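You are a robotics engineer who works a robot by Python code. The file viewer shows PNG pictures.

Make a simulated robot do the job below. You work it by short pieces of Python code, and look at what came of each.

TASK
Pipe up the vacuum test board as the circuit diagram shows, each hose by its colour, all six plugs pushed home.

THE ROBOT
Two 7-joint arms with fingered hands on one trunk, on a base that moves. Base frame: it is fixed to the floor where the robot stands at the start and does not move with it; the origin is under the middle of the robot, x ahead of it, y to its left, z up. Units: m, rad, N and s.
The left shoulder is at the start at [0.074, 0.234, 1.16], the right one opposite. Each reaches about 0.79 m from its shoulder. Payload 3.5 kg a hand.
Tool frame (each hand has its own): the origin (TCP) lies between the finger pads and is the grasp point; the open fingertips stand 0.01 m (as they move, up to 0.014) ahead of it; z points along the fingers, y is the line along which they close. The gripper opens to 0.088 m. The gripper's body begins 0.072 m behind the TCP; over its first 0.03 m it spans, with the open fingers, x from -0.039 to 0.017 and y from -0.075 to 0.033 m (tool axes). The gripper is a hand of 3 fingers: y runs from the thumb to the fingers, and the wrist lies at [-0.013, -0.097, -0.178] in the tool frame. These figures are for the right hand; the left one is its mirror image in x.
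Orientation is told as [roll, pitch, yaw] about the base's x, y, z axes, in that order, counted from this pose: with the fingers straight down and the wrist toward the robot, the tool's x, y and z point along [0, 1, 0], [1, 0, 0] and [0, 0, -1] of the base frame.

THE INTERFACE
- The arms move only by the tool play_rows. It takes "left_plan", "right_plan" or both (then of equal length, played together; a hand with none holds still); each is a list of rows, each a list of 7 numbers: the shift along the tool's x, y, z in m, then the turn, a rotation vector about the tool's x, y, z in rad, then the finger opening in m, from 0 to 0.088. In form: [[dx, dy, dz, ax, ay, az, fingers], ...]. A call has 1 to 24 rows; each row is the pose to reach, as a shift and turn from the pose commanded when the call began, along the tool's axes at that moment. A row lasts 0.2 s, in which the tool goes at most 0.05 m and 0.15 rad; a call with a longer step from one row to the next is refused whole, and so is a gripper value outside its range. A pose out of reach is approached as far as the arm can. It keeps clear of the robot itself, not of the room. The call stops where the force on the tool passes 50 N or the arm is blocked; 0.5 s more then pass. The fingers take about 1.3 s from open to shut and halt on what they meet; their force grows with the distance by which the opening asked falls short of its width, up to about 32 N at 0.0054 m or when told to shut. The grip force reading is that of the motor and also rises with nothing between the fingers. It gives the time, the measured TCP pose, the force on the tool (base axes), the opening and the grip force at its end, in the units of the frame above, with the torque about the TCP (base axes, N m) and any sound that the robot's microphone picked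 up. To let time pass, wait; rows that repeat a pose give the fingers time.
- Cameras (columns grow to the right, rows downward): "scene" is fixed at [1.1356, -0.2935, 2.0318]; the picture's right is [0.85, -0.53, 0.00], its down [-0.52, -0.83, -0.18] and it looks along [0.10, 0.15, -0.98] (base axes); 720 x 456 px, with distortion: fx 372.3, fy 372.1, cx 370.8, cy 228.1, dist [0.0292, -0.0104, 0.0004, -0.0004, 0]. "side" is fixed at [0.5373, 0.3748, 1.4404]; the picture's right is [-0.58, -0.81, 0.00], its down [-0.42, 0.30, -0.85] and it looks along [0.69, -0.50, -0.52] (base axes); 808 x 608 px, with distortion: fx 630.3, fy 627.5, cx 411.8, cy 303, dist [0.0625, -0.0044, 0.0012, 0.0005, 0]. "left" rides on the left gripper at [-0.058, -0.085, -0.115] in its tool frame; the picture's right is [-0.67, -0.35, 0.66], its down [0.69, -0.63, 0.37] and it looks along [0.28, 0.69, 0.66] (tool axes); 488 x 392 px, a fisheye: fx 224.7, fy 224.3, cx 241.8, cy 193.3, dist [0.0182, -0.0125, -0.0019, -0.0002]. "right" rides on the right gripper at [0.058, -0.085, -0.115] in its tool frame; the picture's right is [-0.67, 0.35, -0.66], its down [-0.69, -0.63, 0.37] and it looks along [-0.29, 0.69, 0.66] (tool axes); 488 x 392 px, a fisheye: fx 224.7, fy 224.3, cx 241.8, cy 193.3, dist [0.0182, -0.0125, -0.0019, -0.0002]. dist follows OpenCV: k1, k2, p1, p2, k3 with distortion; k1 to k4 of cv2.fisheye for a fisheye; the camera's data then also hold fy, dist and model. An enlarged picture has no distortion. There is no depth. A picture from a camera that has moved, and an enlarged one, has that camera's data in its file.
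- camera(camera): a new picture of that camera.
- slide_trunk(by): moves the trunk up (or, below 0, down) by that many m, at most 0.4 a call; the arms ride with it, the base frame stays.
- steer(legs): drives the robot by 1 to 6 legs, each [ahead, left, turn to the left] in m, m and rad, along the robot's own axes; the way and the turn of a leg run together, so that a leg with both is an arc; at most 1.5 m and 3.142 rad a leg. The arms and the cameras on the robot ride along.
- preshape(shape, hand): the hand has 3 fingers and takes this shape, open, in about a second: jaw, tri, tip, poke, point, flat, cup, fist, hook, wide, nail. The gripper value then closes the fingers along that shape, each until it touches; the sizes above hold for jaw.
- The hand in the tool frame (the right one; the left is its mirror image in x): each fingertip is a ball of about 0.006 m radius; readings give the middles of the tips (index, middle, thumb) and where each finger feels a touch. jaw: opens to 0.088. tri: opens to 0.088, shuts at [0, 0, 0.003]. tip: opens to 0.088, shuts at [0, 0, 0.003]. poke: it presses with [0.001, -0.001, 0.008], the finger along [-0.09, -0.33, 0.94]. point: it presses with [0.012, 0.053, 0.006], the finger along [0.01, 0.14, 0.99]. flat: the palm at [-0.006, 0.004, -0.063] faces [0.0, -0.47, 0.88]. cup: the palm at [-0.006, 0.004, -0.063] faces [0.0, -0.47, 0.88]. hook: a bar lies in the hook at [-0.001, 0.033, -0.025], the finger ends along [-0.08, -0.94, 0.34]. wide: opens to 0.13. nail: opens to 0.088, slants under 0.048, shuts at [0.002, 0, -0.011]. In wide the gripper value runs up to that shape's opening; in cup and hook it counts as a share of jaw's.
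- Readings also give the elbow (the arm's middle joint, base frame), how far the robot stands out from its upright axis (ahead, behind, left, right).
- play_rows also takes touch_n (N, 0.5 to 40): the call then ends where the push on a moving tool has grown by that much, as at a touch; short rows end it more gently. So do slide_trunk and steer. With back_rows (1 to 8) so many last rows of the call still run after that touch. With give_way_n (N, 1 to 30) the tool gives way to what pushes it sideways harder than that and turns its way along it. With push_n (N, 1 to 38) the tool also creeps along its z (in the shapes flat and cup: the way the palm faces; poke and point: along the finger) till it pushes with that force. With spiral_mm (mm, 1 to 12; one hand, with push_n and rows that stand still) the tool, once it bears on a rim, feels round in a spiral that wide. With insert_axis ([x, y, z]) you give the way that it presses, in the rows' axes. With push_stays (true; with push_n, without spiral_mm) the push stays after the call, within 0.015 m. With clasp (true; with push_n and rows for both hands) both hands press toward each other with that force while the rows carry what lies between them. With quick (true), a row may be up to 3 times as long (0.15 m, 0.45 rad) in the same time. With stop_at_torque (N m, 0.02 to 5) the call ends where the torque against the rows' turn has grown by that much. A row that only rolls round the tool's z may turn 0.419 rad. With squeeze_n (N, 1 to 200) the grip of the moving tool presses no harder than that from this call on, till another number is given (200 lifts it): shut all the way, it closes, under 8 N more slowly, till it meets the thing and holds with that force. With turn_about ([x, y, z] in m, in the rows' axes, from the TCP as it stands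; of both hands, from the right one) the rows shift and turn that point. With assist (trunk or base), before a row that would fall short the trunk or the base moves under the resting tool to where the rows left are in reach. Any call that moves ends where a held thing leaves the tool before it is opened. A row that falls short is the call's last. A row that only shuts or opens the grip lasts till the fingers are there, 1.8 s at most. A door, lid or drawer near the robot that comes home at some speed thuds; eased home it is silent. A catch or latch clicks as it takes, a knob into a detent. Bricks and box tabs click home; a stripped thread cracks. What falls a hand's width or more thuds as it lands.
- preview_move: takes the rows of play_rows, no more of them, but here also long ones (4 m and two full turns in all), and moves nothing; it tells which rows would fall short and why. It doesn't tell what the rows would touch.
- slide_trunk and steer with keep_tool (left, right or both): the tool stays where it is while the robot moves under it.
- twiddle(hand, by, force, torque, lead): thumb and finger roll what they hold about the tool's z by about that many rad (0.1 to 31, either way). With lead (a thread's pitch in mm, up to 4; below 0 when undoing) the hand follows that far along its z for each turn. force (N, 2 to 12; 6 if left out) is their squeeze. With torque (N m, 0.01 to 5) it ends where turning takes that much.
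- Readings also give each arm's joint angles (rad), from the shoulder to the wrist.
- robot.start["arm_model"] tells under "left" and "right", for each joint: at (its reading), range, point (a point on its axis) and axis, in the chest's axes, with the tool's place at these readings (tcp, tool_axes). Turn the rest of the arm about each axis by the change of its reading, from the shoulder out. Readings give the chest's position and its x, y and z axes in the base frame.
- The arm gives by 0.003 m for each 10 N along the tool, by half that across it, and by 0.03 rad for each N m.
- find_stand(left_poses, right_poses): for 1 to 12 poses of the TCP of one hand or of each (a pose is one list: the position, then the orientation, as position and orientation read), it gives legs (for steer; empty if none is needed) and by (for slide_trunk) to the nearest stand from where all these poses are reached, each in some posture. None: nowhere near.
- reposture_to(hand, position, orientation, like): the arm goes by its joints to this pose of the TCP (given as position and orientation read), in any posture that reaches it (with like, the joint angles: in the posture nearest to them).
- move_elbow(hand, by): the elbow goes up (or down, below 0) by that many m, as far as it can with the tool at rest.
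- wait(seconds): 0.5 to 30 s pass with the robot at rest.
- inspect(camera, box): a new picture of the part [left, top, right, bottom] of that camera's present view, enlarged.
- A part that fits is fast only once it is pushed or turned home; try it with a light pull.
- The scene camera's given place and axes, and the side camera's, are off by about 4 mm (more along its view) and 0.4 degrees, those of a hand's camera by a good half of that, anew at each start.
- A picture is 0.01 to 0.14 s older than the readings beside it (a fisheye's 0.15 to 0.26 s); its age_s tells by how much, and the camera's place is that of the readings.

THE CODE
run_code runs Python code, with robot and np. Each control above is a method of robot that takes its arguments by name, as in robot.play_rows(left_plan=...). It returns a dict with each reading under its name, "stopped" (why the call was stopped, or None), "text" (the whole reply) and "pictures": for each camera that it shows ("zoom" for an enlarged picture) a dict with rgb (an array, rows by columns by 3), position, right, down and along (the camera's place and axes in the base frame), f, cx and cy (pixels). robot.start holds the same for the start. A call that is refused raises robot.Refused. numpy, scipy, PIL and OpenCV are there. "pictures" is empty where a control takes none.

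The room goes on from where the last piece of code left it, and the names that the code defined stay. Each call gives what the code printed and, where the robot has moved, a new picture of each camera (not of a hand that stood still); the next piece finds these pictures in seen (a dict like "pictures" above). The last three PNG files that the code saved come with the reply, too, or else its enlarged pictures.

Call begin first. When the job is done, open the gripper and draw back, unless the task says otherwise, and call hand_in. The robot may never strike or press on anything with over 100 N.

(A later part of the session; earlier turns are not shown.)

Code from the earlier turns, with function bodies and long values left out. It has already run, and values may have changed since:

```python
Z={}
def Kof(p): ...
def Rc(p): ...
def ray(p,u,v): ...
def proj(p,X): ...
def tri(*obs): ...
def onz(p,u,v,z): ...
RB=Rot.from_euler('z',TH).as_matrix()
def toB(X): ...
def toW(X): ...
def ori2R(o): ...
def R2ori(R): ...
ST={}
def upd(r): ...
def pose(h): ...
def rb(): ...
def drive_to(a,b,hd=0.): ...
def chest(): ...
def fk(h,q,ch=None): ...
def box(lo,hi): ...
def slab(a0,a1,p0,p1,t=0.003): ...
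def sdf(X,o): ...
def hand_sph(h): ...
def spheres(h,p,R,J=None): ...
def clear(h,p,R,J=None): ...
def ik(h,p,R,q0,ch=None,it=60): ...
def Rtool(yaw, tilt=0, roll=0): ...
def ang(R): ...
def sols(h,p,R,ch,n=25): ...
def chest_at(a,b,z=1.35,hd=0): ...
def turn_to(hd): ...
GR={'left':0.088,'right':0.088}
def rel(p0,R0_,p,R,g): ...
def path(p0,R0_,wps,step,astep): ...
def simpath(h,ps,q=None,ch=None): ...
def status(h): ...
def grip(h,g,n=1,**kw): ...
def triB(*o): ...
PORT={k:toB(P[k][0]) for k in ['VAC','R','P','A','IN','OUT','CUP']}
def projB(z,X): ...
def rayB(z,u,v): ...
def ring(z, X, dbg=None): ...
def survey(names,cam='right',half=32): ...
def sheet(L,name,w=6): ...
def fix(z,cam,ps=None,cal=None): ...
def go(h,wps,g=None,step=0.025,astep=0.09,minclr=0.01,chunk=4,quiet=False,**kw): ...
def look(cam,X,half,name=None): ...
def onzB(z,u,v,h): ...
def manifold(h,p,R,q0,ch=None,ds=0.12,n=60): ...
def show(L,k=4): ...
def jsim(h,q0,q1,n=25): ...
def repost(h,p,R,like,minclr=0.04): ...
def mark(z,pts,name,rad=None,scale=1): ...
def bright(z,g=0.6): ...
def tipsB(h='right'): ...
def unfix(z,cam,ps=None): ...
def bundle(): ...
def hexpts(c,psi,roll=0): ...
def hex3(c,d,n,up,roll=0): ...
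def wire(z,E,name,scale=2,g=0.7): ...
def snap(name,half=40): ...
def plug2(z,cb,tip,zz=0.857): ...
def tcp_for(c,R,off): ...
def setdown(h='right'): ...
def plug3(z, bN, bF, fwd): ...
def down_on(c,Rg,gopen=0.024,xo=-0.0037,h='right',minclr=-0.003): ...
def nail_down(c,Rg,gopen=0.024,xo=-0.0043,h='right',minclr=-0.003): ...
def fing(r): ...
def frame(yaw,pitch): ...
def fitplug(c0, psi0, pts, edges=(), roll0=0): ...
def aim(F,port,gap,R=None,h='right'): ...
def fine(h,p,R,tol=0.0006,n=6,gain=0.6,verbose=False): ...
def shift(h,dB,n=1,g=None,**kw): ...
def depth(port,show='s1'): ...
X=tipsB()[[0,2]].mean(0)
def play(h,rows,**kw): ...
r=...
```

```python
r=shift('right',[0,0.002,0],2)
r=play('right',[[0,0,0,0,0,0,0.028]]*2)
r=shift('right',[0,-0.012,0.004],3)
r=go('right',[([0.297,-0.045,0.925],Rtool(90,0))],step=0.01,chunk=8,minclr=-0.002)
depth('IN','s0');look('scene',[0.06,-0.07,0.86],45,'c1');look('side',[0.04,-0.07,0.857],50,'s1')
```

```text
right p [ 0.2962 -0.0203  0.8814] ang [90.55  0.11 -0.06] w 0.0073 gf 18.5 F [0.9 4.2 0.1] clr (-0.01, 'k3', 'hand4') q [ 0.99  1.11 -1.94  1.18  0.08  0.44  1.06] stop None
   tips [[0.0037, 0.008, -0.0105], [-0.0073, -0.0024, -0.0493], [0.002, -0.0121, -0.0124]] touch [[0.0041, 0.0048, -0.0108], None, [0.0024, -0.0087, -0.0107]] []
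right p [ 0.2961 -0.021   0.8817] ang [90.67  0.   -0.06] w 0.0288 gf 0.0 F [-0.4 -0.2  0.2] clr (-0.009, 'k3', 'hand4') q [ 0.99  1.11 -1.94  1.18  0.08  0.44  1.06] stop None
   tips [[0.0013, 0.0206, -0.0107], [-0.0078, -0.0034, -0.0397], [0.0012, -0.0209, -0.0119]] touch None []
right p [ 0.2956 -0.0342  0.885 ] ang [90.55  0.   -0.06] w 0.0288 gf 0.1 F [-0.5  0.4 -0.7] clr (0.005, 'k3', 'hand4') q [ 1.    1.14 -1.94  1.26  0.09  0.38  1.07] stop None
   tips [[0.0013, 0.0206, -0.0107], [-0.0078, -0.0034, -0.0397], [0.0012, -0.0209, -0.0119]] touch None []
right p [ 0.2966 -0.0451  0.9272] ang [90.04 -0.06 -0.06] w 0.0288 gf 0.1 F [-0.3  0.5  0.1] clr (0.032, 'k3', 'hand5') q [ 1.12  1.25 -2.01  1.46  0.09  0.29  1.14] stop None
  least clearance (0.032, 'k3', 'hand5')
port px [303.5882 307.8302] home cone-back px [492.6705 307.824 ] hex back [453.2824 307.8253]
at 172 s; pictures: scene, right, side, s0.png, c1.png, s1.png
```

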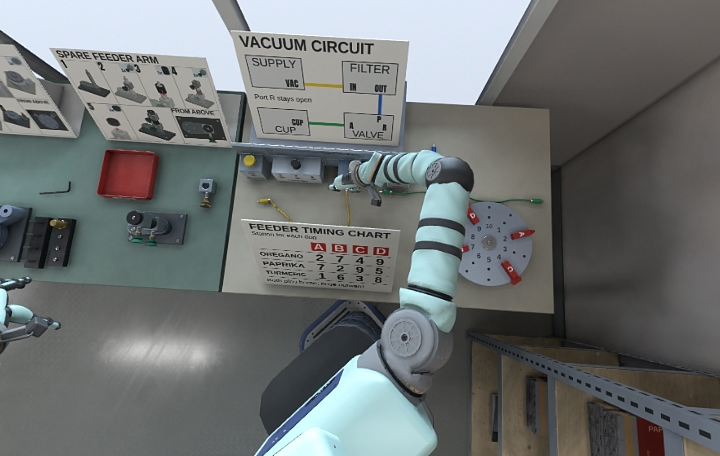

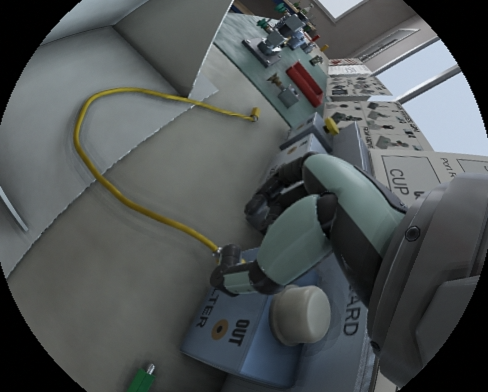

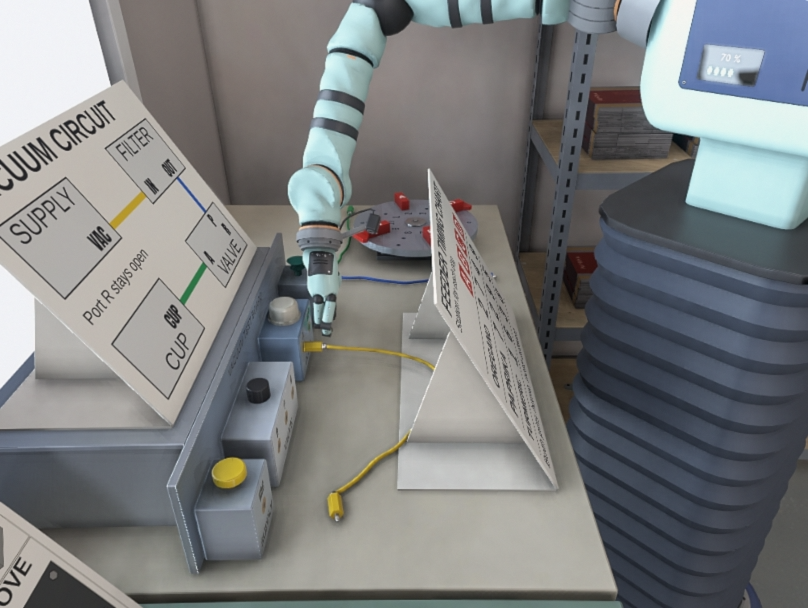

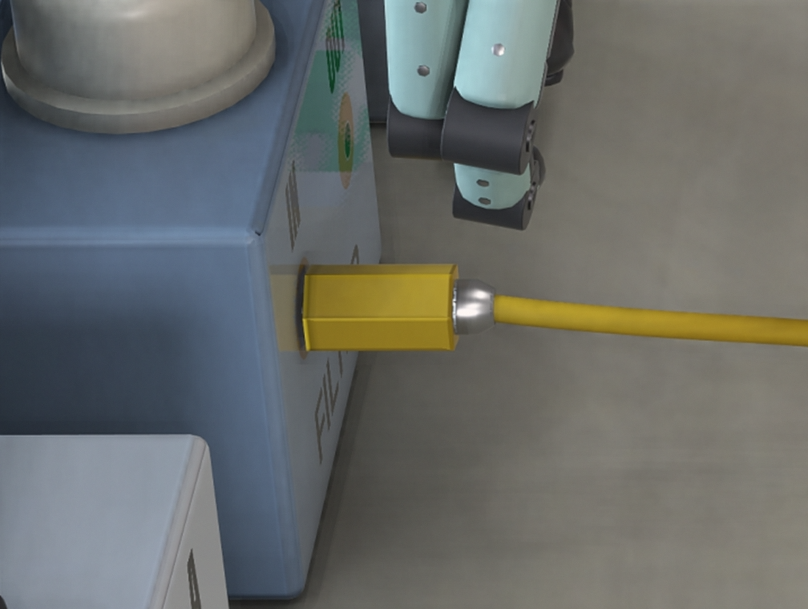

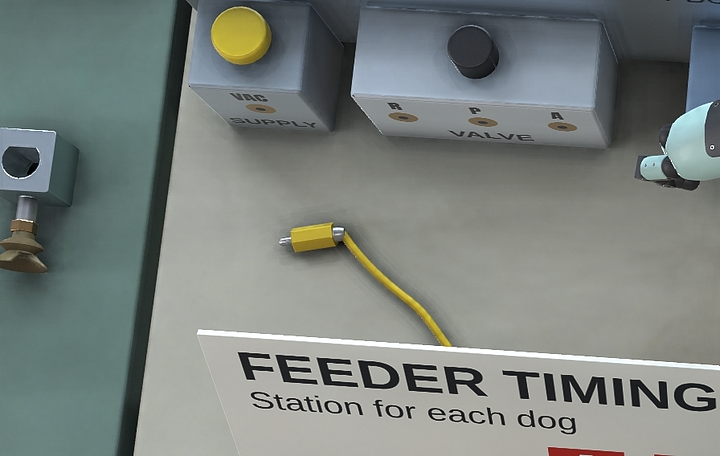

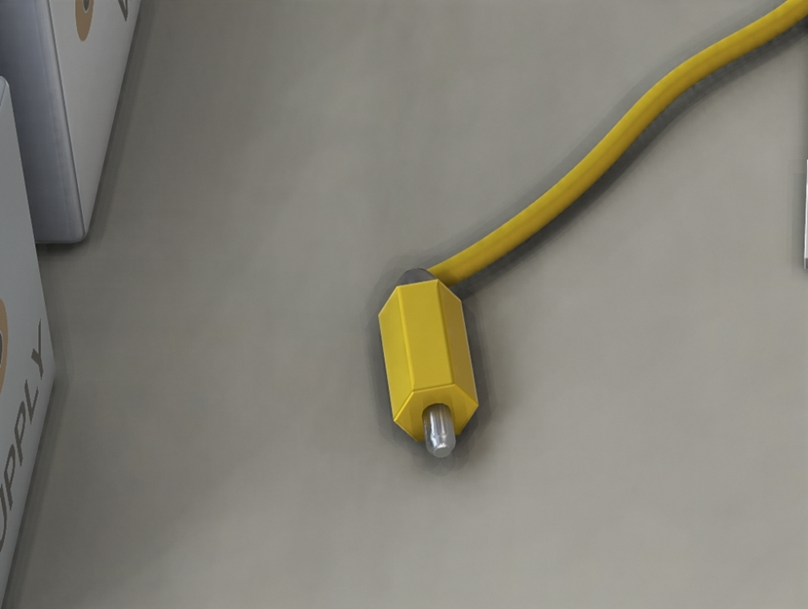

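```python
y1,ps=plug2(Z['c1'],(345,233),(279,242));plug2(Z['s1'],(414,274),(441,450))
r=go('right',[([0.28,-0.06,0.96],Rtool(90,0))])
def ride_clear(h,da,db,n=8):
    p,R=pose(h);J=fk(h,ST[h+'_joint angles'])[2]
    return min(clear(h,p+np.array([da,db,0])*t,R,J+np.array([da,db,0])*t) for t in np.linspace(0,1,n))
print(ride_clear('right',-0.18,0),ride_clear('left',-0.18,0))
for aa in(0.12,0.15,0.18):
  for nm,p,R in [('VAC',[-0.003,-0.02,0.883],Rtool(90)),('grasp',[0.04,-0.055,0.845],Rtool(105)),('push',[0.01,-0.09,0.866],Rtool(90))]:
    ch=chest_at(aa,-0.615,1.352,45);q,ok=ik('right',np.array(p),R,ST['right_joint angles'],ch);print(aa,nm,ok,np.round(q,2),clear('right',np.array(p),R,fk('right',q,ch)[2]))
```

```text
len 0.042388159033787134 c [ 0.0286 -0.0753  0.857 ] psi -168.40740691848598
len 0.04338697636323203 c [ 0.0297 -0.0752  0.857 ] psi -167.50945579424777
right p [ 0.2789 -0.0582  0.9607] ang [90.04 -0.17 -0.06] w 0.0289 gf 0.0 F [0.  0.  0.5] clr (0.05, 'chart', 'hand6') q [ 1.28  1.29 -2.11  1.59  0.09  0.22  1.24] stop None
  least clearance (0.05, 'chart', 'hand6')
(0.05, 'chart', 'hand6') (0.407, 'spare', 'hand8')
0.12 VAC True [ 1.1   0.87 -2.04  0.97  0.09  0.45  1.23] (-0.002, 'sup', 'hand8')
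0.12 grasp True [ 0.96  0.88 -1.95  0.94 -0.08  0.62  0.97] (0.007, 'valve', 'hand3')
0.12 push True [ 1.02  0.98 -1.93  1.31  0.17  0.14  1.18] (0.039, 'gus2', 'hand6')
0.15 VAC True [ 1.12  0.78 -2.09  0.87  0.1   0.48  1.28] (-0.002, 'sup', 'hand8')
0.15 grasp True [ 0.99  0.8  -1.98  0.86 -0.07  0.64  1.01] (0.007, 'valve', 'hand3')
0.15 push True [ 1.07  0.89 -1.97  1.24  0.19  0.14  1.23] (0.039, 'gus2', 'hand6')
0.18 VAC True [ 1.14  0.67 -2.14  0.74  0.11  0.53  1.32] (-0.002, 'sup', 'hand8')
0.18 grasp True [ 1.01  0.71 -2.02  0.75 -0.06  0.68  1.05] (0.007, 'valve', 'hand3')
0.18 push True [ 1.11  0.8  -2.02  1.16  0.21  0.16  1.27] (0.039, 'gus2', 'hand6')
at 173 s; pictures: scene, right, side
```

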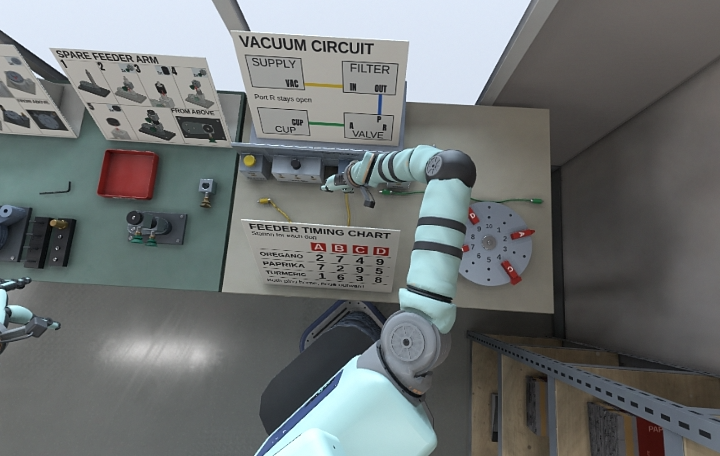

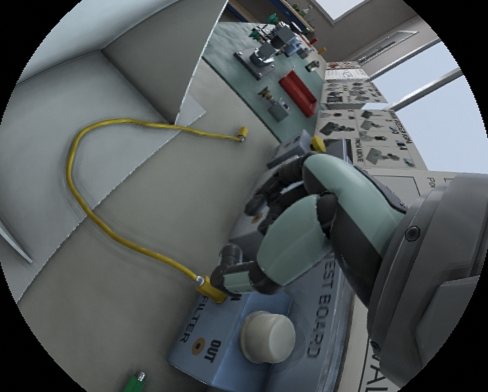

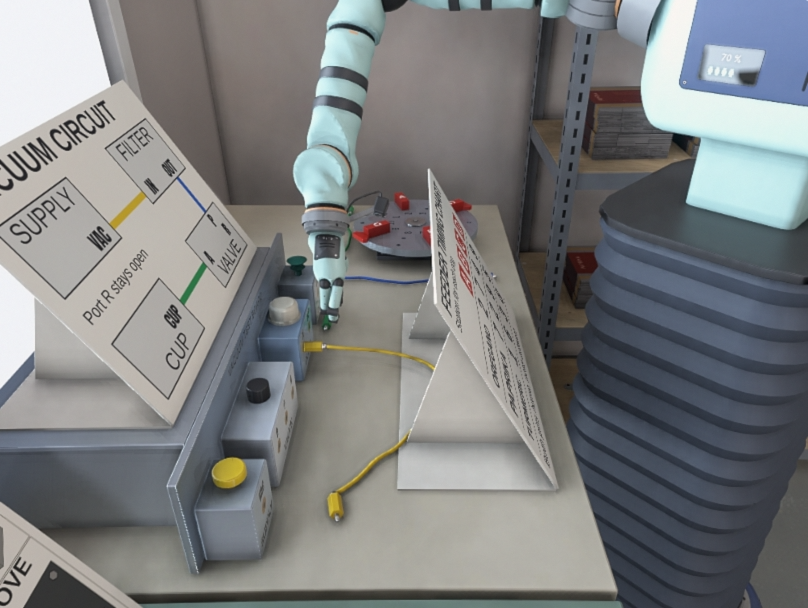

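```python
r=upd(robot.steer(legs=[drive_to(0.14,-0.615)])); print(r['stopped'],rb());status('right')
r=upd(robot.preshape(shape='poke',hand='right'));print(r['right_fingertips'],r['right_gripper_width'])
GR['right']=ST['right_gripper_width']
r=go('right',[([0.03,-0.09,0.92],Rtool(90,0)),([0.021,-0.097,0.885],Rtool(90,0))],g=min(0.088,GR['right']));print(ST['right_fingertips'])
look('side',[0.03,-0.08,0.87],60,'s1');look('right',[0.03,-0.08,0.86],60,'h1')
```

```text
None (array([ 0.1406, -0.6143]), np.float64(0.7894606601795653))
right p [ 0.0823 -0.0577  0.9608] ang [90.15 -0.06  0.06] w 0.0289 gf 0.0 F [ 0.7  0.1 -0.4] clr (0.05, 'chart', 'hand6') q [ 1.28  1.29 -2.12  1.59  0.09  0.22  1.24] stop None
[[0.0006, 0.0051, 0.0043], [-0.0076, -0.0021, -0.0352], [0.0101, 0.0016, -0.0312]] 0.0002
right p [ 0.0203 -0.0966  0.8844] ang [89.81  0.06  0.17] w 0.0002 gf 0.0 F [0.2 0.  0.5] clr (0.04, 'gus2', 'hand6') q [ 1.08  1.02 -1.95  1.42  0.16  0.07  1.25] stop None
  least clearance (0.04, 'gus2', 'hand6')
[[0.0022, -0.0004, 0.0027], [-0.0075, -0.003, -0.0398], [0.0048, -0.003, -0.0346]]
at 179 s; pictures: scene, right, left, side, s1.png, h1.png
```

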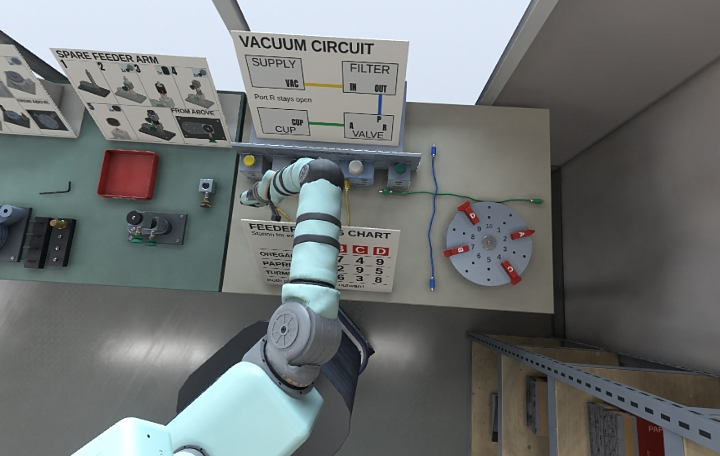

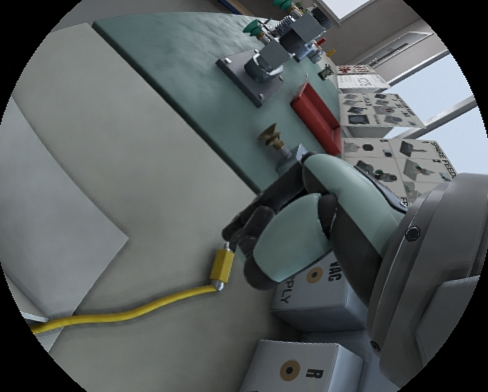

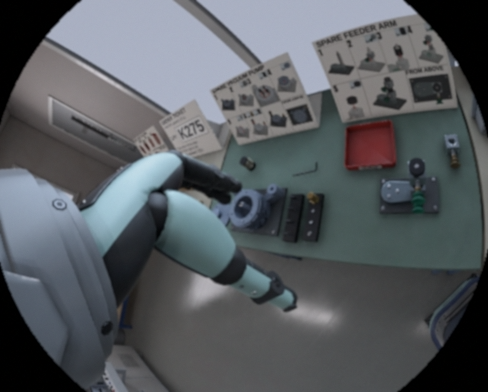

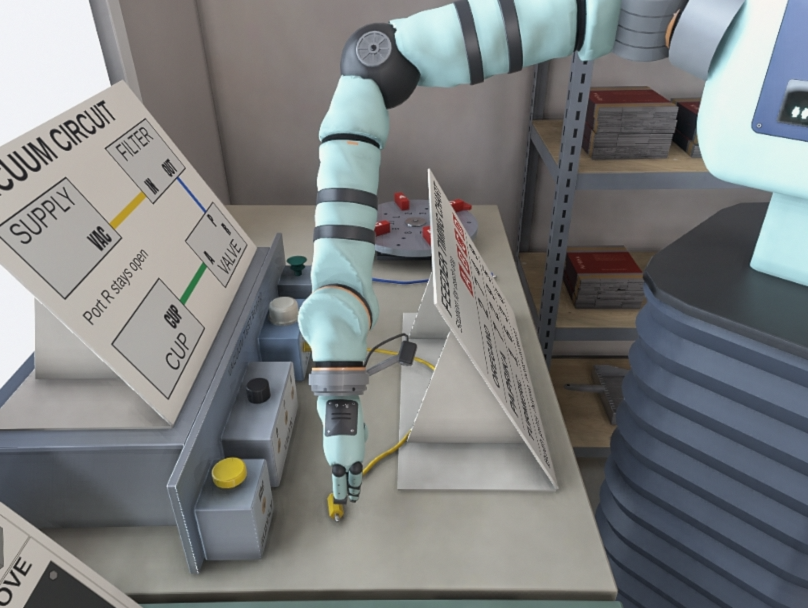

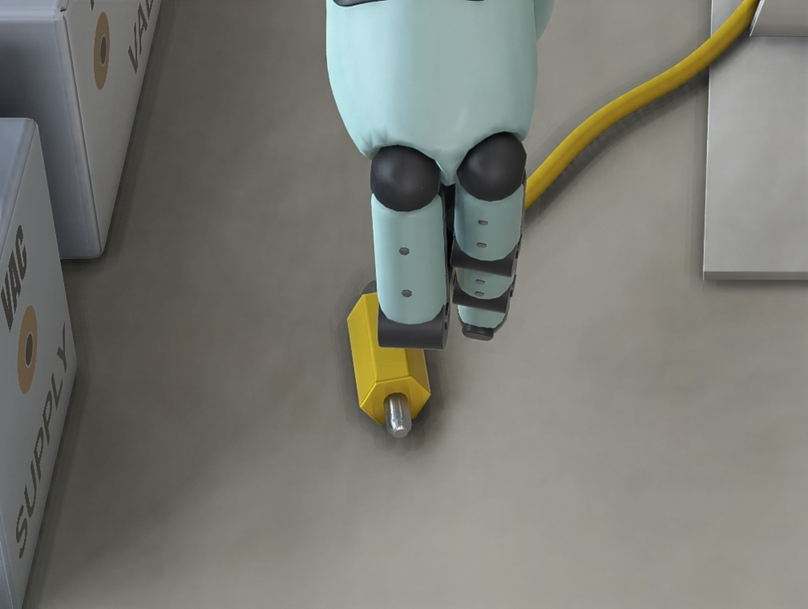

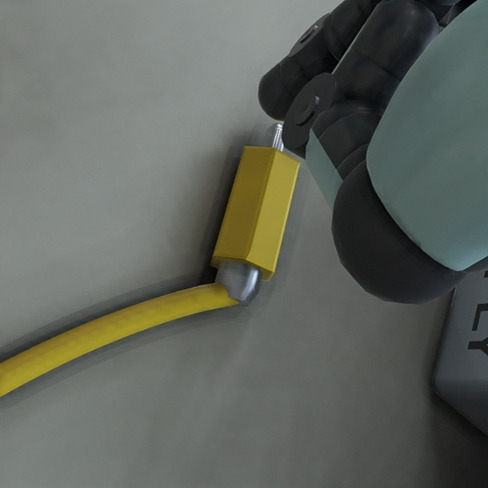

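```python
R90=Rtool(90,0)
def arc(piv,rad,a0,a1,z=0.8615,n=8,R=R90):
    off=R@np.array([0.0022,0,0]);return [([piv[0]+rad*np.cos(t)-off[0],piv[1]+rad*np.sin(t)-off[1],z],R) for t in np.radians(np.linspace(a0,a1,n))]
W=arc((0.044,-0.072),0.028,236,170)
r=go('right',[(W[0][0][:2]+[0.875],R90),W[0]],step=0.005,chunk=10,touch_n=3)
if r: r=go('right',W[1:],step=0.003,chunk=24,touch_n=4)
upd(robot.wait(seconds=0.5))
look('side',[0.03,-0.07,0.87],60,'s1');look('right',[0.03,-0.07,0.86],60,'h1')
```

```text
right p [ 0.0271 -0.0927  0.8621] ang [90.1   0.11  0.11] w 0.0002 gf 0.0 F [-0.4 -0.4  0.4] clr (0.034, 'gus2', 'hand6') q [ 1.    0.99 -1.9   1.33  0.14  0.12  1.21] stop None
  least clearance (0.034, 'gus2', 'hand6')
right p [ 0.0165 -0.0633  0.8635] ang [90.1   0.11  0.11] w 0.0002 gf 0.1 F [ 0.3 -0.3 -0.5] clr (0.032, 'sup', 'hand5') q [ 1.04  0.92 -1.96  1.17  0.12  0.25  1.22] stop None
  least clearance (0.032, 'sup', 'hand5')
at 184 s; pictures: scene, right, side, s1.png, h1.png
```

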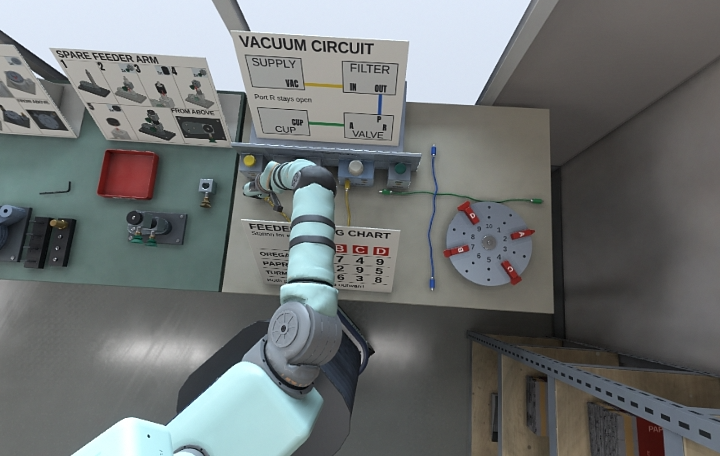

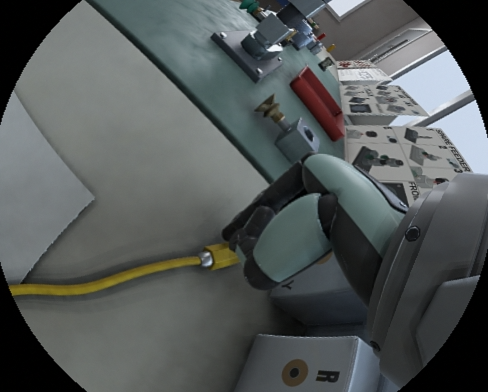

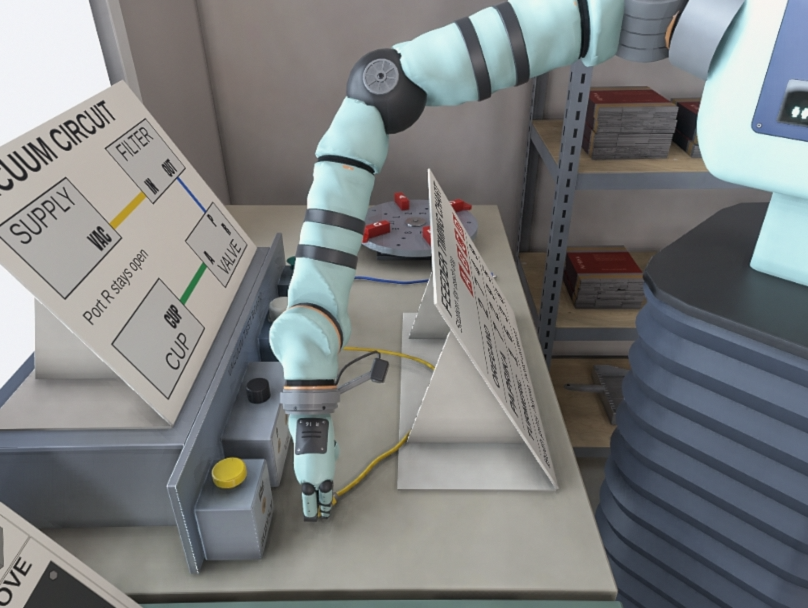

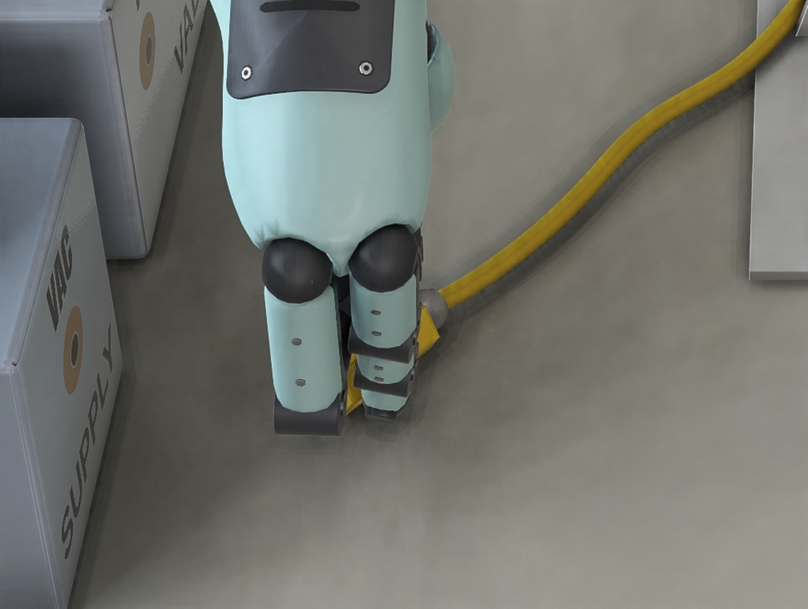

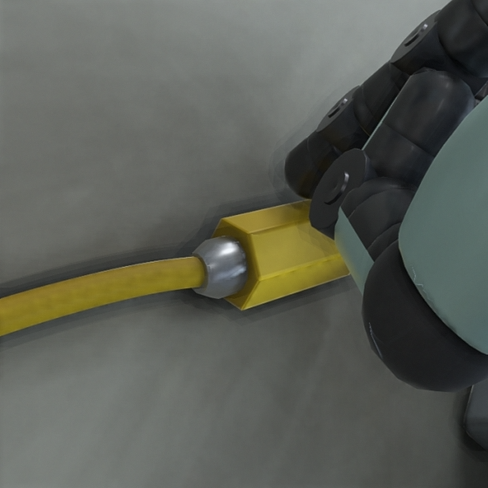

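```python
h1=Z['h1']
print(onzB(h1,199,272,0.857));c,psi=plug3(h1,(250,234),(261,278),(310,222))
print(tipsB()[0])
piv=c[:2]-0.016*np.array([np.cos(np.radians(psi)),np.sin(np.radians(psi))]);v=tipsB()[0][:2]-piv;print(piv,np.linalg.norm(v),np.degrees(np.arctan2(v[1],v[0])))
a0=np.degrees(np.arctan2(v[1],v[0]))%360
W=arc(piv,0.0285,a0,a0-(psi-96),n=6)
r=go('right',W[1:],step=0.003,chunk=24,touch_n=4)
p,R=pose('right')
r=go('right',[(p+[-0.004,-0.002,0.002],R),([0.035,-0.07,0.90],R)],step=0.008,chunk=10)
r=upd(robot.preshape(shape='nail',hand='right'));play('right',[[0,0,0,0,0,0,0.026]]*3)
look('side',[0.04,-0.06,0.857],50,'s1');look('right',[0.04,-0.06,0.857],50,'h1')
```

```text
[ 0.0434 -0.0739  0.857 ]
[ 0.0285 -0.06    0.857 ] 136.17125411698183 0.007508382061424388
[ 0.0173 -0.0655  0.8612]
[ 0.04   -0.0711] 0.023376431291032618 166.06966590712335
right p [ 0.0234 -0.0475  0.8606] ang [89.75 -0.34 -0.34] w 0.0002 gf 0.0 F [-0.6  0.1 -0.6] clr (0.016, 'sup', 'hand5') q [ 1.02  0.92 -1.94  1.09  0.11  0.31  1.19] stop None
  least clearance (0.016, 'sup', 'hand5')
right p [ 0.0346 -0.0682  0.9011] ang [89.64 -0.34 -0.34] w 0.0002 gf 0.1 F [ 0.4  0.3 -0.1] clr (0.05, 'sup', 'hand8') q [ 1.11  1.07 -1.98  1.38  0.14  0.17  1.23] stop None
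  least clearance (0.05, 'sup', 'hand8')
right p [ 0.0343 -0.0681  0.9008] ang [89.75 -0.34 -0.34] w 0.0269 gf 0.1 F [-0.5  1.1  0. ] clr (0.05, 'sup', 'hand8') q [ 1.11  1.07 -1.98  1.38  0.13  0.17  1.23] stop None
   tips [[0.002, 0.0189, -0.0116], [-0.0075, -0.003, -0.0398], [0.0009, -0.0198, -0.0113]] touch None []
at 191 s; pictures: scene, right, side, s1.png, h1.png
```

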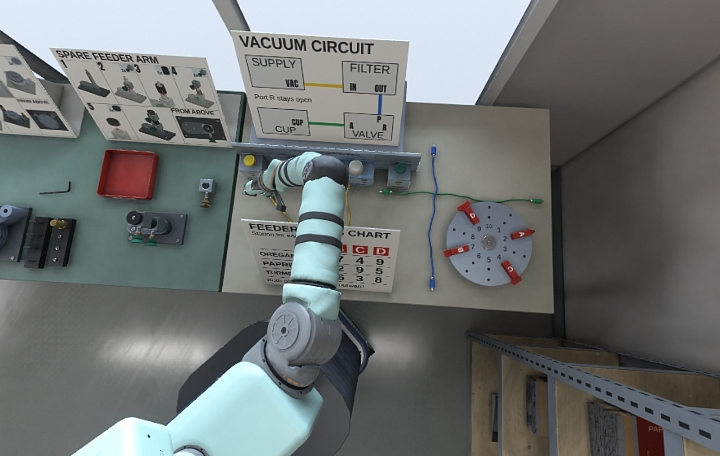

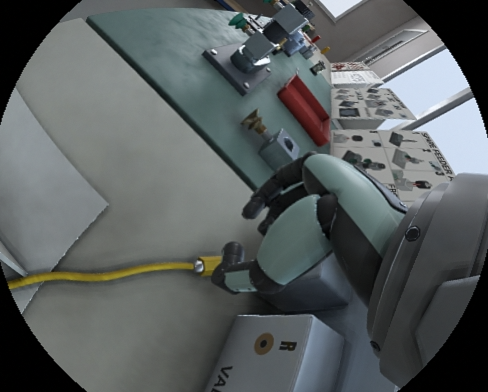

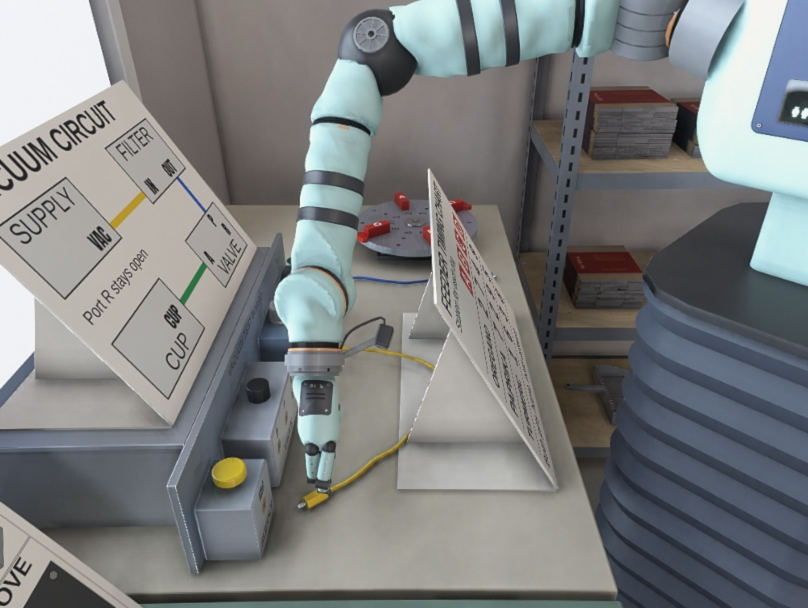

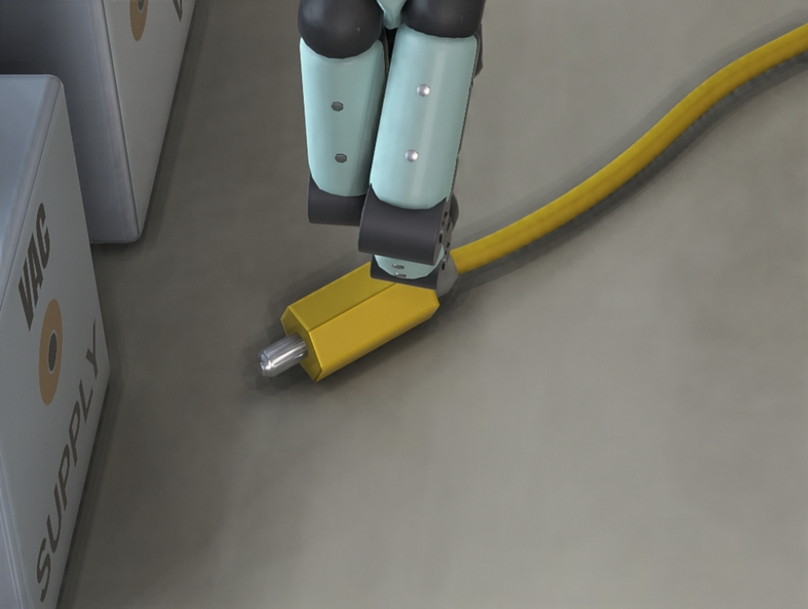

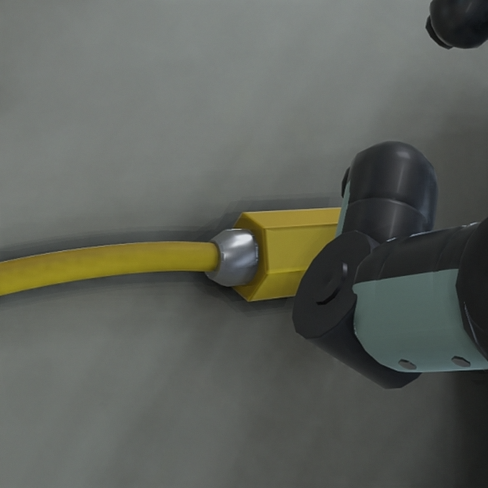

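```python
c,psi=plug2(Z['s1'],(455,264),(264,363));print(onzB(Z['h1'],214,257,0.857),onzB(Z['s1'],455,264,0.857))
E=hexpts(c,psi);wire(Z['h1'],E,'m1');wire(Z['s1'],E,'m2',1)
for y in(psi,psi-8,psi-15):
    Rg=Rtool(y);pg=tcp_for(c,Rg,[-0.0043,0,-0.011]);print(y,simpath('right',path(*pose('right'),[(pg+[0,0,0.03],Rg),(pg,Rg)],0.01,0.1)))
```

```text
len 0.04173182309713045 c [ 0.0406 -0.0521  0.857 ] psi 125.83082954269419
[ 0.0517 -0.0653  0.857 ] [ 0.052  -0.0679  0.857 ]
125.83082954269419 ((0.0, 'valve', 'hand3'), 0, array([ 0.98,  0.68, -2.04,  0.56, -0.26,  1.09,  0.69]))
117.83082954269419 ((0.003, 'valve', 'hand3'), 0, array([ 0.99,  0.76, -2.02,  0.72, -0.18,  0.9 ,  0.82]))
110.83082954269419 ((0.005, 'valve', 'hand3'), 0, array([ 0.99,  0.81, -2.  ,  0.83, -0.11,  0.74,  0.91]))
at 191 s; pictures: m1.png, m2.png
```

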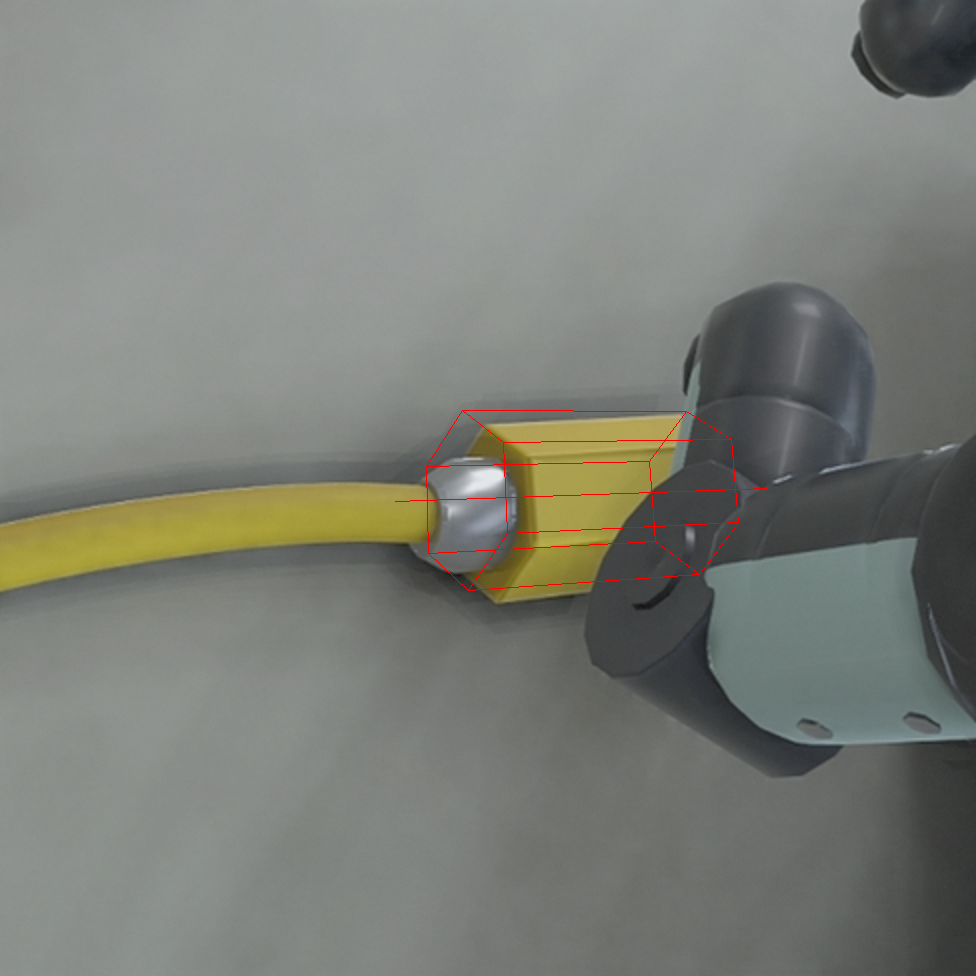

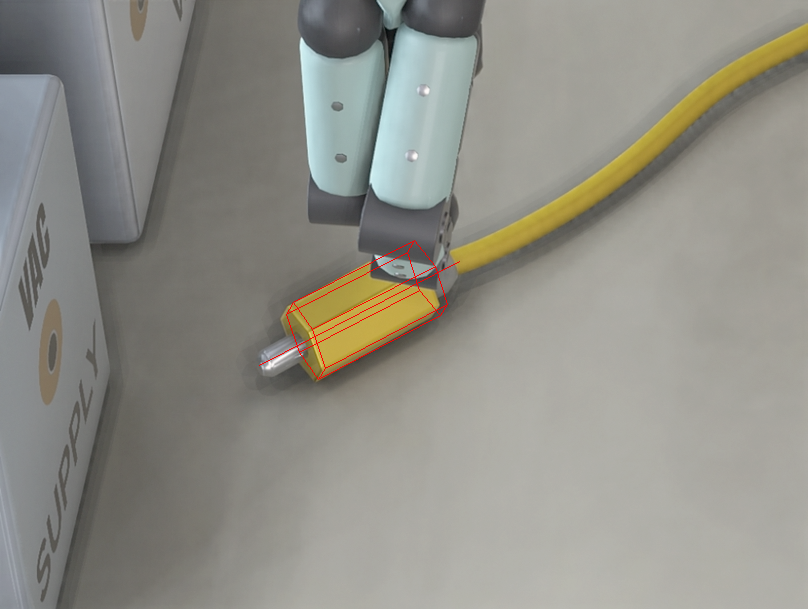

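```python
def hand_sph(h):
    s=[[-0.012,-0.098,-0.178,0.047],[-0.012,-0.084,-0.16,0.042],[-0.012,-0.068,-0.138,0.036],[-0.012,-0.052,-0.115,0.025],[-0.008,-0.03,-0.09,0.024],[-0.004,-0.005,-0.072,0.020],
       [0.062,-0.092,-0.122,0.022],[0.035,-0.08,-0.122,0.012],[-0.002,0.03,-0.045,0.014],[0,-0.035,-0.05,0.014]]
    for t in np.arange(8)*np.pi/4: s.append([*(np.array([-0.012,-0.054,-0.118])+0.028*(np.cos(t)*np.array([1,0,0])+np.sin(t)*np.array([0,0.8,-0.6]))),0.009])
    s=np.array(s)
    if h=='left': s[:,0]*=-1
    return s
c=c+[-0.0003,0.002,0];Rg=Rtool(125)
pg=tcp_for(c,Rg,[-0.0043,0,-0.011]);print(simpath('right',path(*pose('right'),[(pg+[0,0,0.03],Rg),(pg,Rg)],0.01,0.1)))
def nail_take(c,Rg,sq=5,lift=0.014,**kw):
    pg=nail_down(c,Rg,**kw)
    if pose('right')[0][2]>0.8495: print('TOO HIGH');return
    r=play('right',[[0,0,0,0,0,0,GR['right']]]*2,push_n=3)
    r=play('right',[[0,0,0,0,0,0,0.0]]*4,push_n=3,squeeze_n=sq)
    p,R=pose('right')
    r=go('right',[(p+[0,0,lift],R)],step=0.004,chunk=8,minclr=-0.005);fing(r)
    look('right',tipsB()[[0,2]].mean(0),40,'h0')
    if r: r=play('right',[[0,0,0,0,0,0,0.0]]*20)
    look('right',tipsB()[[0,2]].mean(0),40,'h1');look('side',tipsB()[[0,2]].mean(0),40,'s1');return r
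r=nail_take(c,Rg,minclr=0.002)
```

```text
((0.006, 'valve', 'hand4'), 0, array([ 0.97,  0.68, -2.04,  0.55, -0.26,  1.09,  0.7 ]))
right p [ 0.0437 -0.0545  0.8559] ang [125.05   0.     0.23] w 0.0241 gf 0.1 F [ 0.2 -0.6  0.3] clr (0.012, 'valve', 'hand4') q [ 1.01  0.75 -2.04  0.68 -0.26  1.02  0.74] stop None
STOPPED stopped in row 9 (right hand): the force on the tool changed by as much as was asked; the commanded pose now lies on the row's line, as far along as the tool got
right p [ 0.0407 -0.0528  0.8466] ang [125.05   0.     0.23] w 0.0241 gf 0.2 F [-0.7  0.1  1.1] clr (0.006, 'valve', 'hand4') q [ 0.98  0.7  -2.03  0.58 -0.27  1.07  0.71] stop stopped in row 9 (right hand): the force on the tool changed by as much as was asked; the commanded pose now lies on the row's line, as far along as the tool got
aim [ 0.0424 -0.0539  0.846 ]
right p [ 0.0412 -0.0523  0.8458] ang [124.93   0.     0.23] w 0.0254 gf 0.0 F [0.7 0.  0.9] clr (0.005, 'valve', 'hand4') q [ 0.98  0.69 -2.03  0.57 -0.27  1.08  0.71] stop None
   tips [[0.0017, 0.018, -0.0107], [-0.0083, -0.0027, -0.0387], [0.0006, -0.0192, -0.0119]] touch [[0.0055, 0.0147, -0.005], None, None] []
right p [ 0.0417 -0.0532  0.8443] ang [125.05   0.     0.11] w 0.0113 gf 5.1 F [ 0.1 -1.3  1.9] clr (0.005, 'valve', 'hand4') q [ 0.98  0.69 -2.03  0.56 -0.27  1.08  0.71] stop None
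   tips [[0.0025, 0.0102, -0.0106], [-0.0082, -0.0026, -0.046], [0.0018, -0.0146, -0.0123]] touch [[0.0045, 0.0086, -0.009], None, [0.0015, -0.0086, -0.0123]] []
right p [ 0.0404 -0.053   0.858 ] ang [124.93   0.     0.34] w 0.0106 gf 5.1 F [0.4 1.  0.3] clr (0.012, 'valve', 'hand4') q [ 1.02  0.76 -2.04  0.69 -0.27  1.01  0.74] stop None
  least clearance (0.012, 'valve', 'hand4')
   w 0.0106 tips [0.0023, 0.0096, -0.0111] [0.0018, -0.0146, -0.0123] touch [[0.0021, 0.0052, -0.0121], None, [0.0021, -0.0092, -0.0112]] t 201.0
right p [ 0.0403 -0.0531  0.858 ] ang [125.05   0.     0.23] w 0.0106 gf 5.2 F [0.7 0.  0. ] clr (0.012, 'valve', 'hand4') q [ 1.02  0.75 -2.04  0.69 -0.27  1.02  0.74] stop None
   tips [[0.0023, 0.0096, -0.0111], [-0.0081, -0.001, -0.0482], [0.0018, -0.0146, -0.0123]] touch [[0.0026, 0.0066, -0.0117], None, [0.0013, -0.0093, -0.0112]] []
at 205 s; pictures: scene, right, side, h0.png, h1.png, s1.png
```

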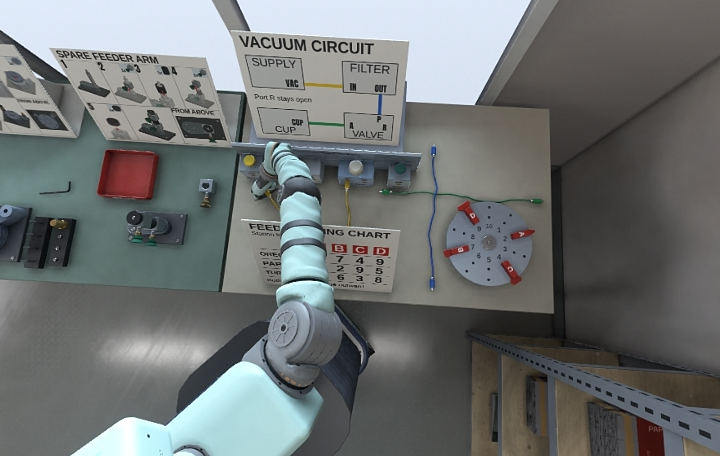

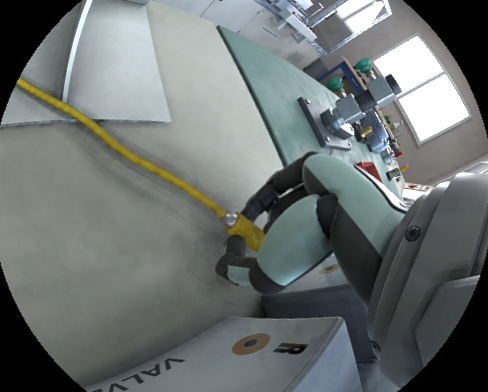

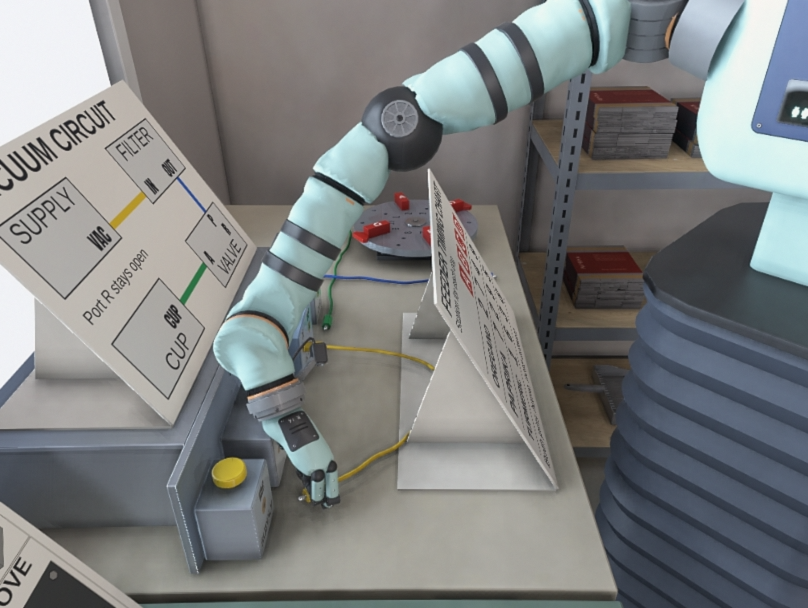

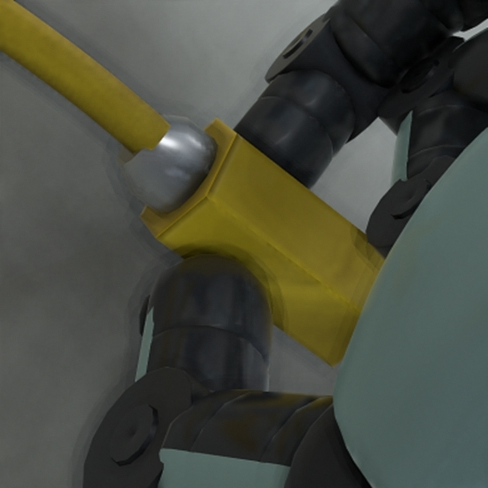

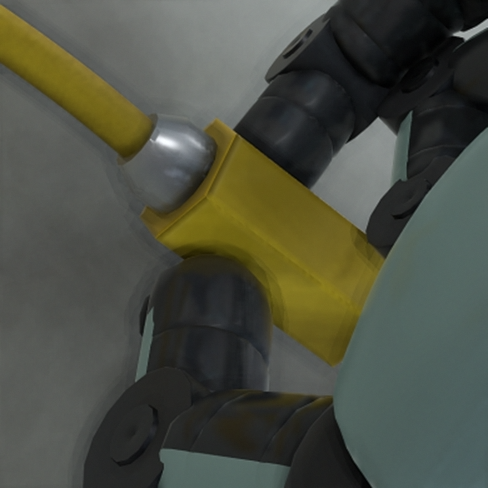

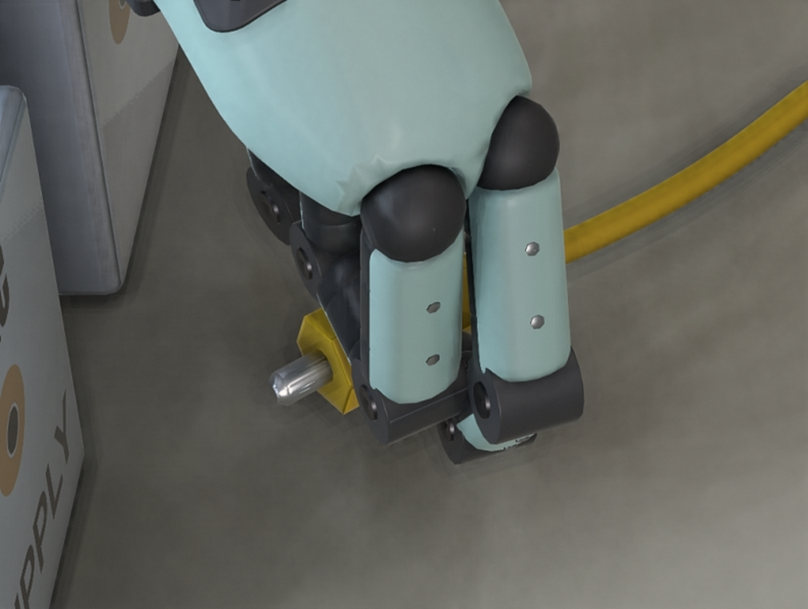

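```python
def views(port=None):
    X=tipsB()[[0,2]].mean(0)
    look('right',X,45,'h1');look('side',X+[0,0.010,0],42,'s1');look('scene',X+[0,0.012,0],26,'c1')
    if port: print('port px side',projB(Z['s1'],PORT[port]))
r=go('right',[([0.025,-0.052,0.88],Rtool(105,0)),([-0.004,-0.04,0.883],Rtool(90,0))],step=0.008,astep=0.06,chunk=12,minclr=0.003);fing(r)
upd(robot.wait(seconds=0.5));views('VAC')
```

```text
right p [-0.0039 -0.0414  0.8822] ang [90.32  0.23  0.  ] w 0.0105 gf 5.0 F [ 0.6 -0.   1. ] clr (0.023, 'sup', 'hand8') q [ 1.12  0.88 -2.01  1.06  0.05  0.35  1.31] stop None
  least clearance (0.023, 'sup', 'hand8')
   w 0.0105 tips [0.0036, 0.0106, -0.0108] [0.0032, -0.0128, -0.0106] touch [[0.0024, 0.0058, -0.0119], None, [0.0029, -0.009, -0.0103]] t 207.7
port px side [202.8359 304.1667]
at 208 s; pictures: scene, right, side, h1.png, s1.png, c1.png
```

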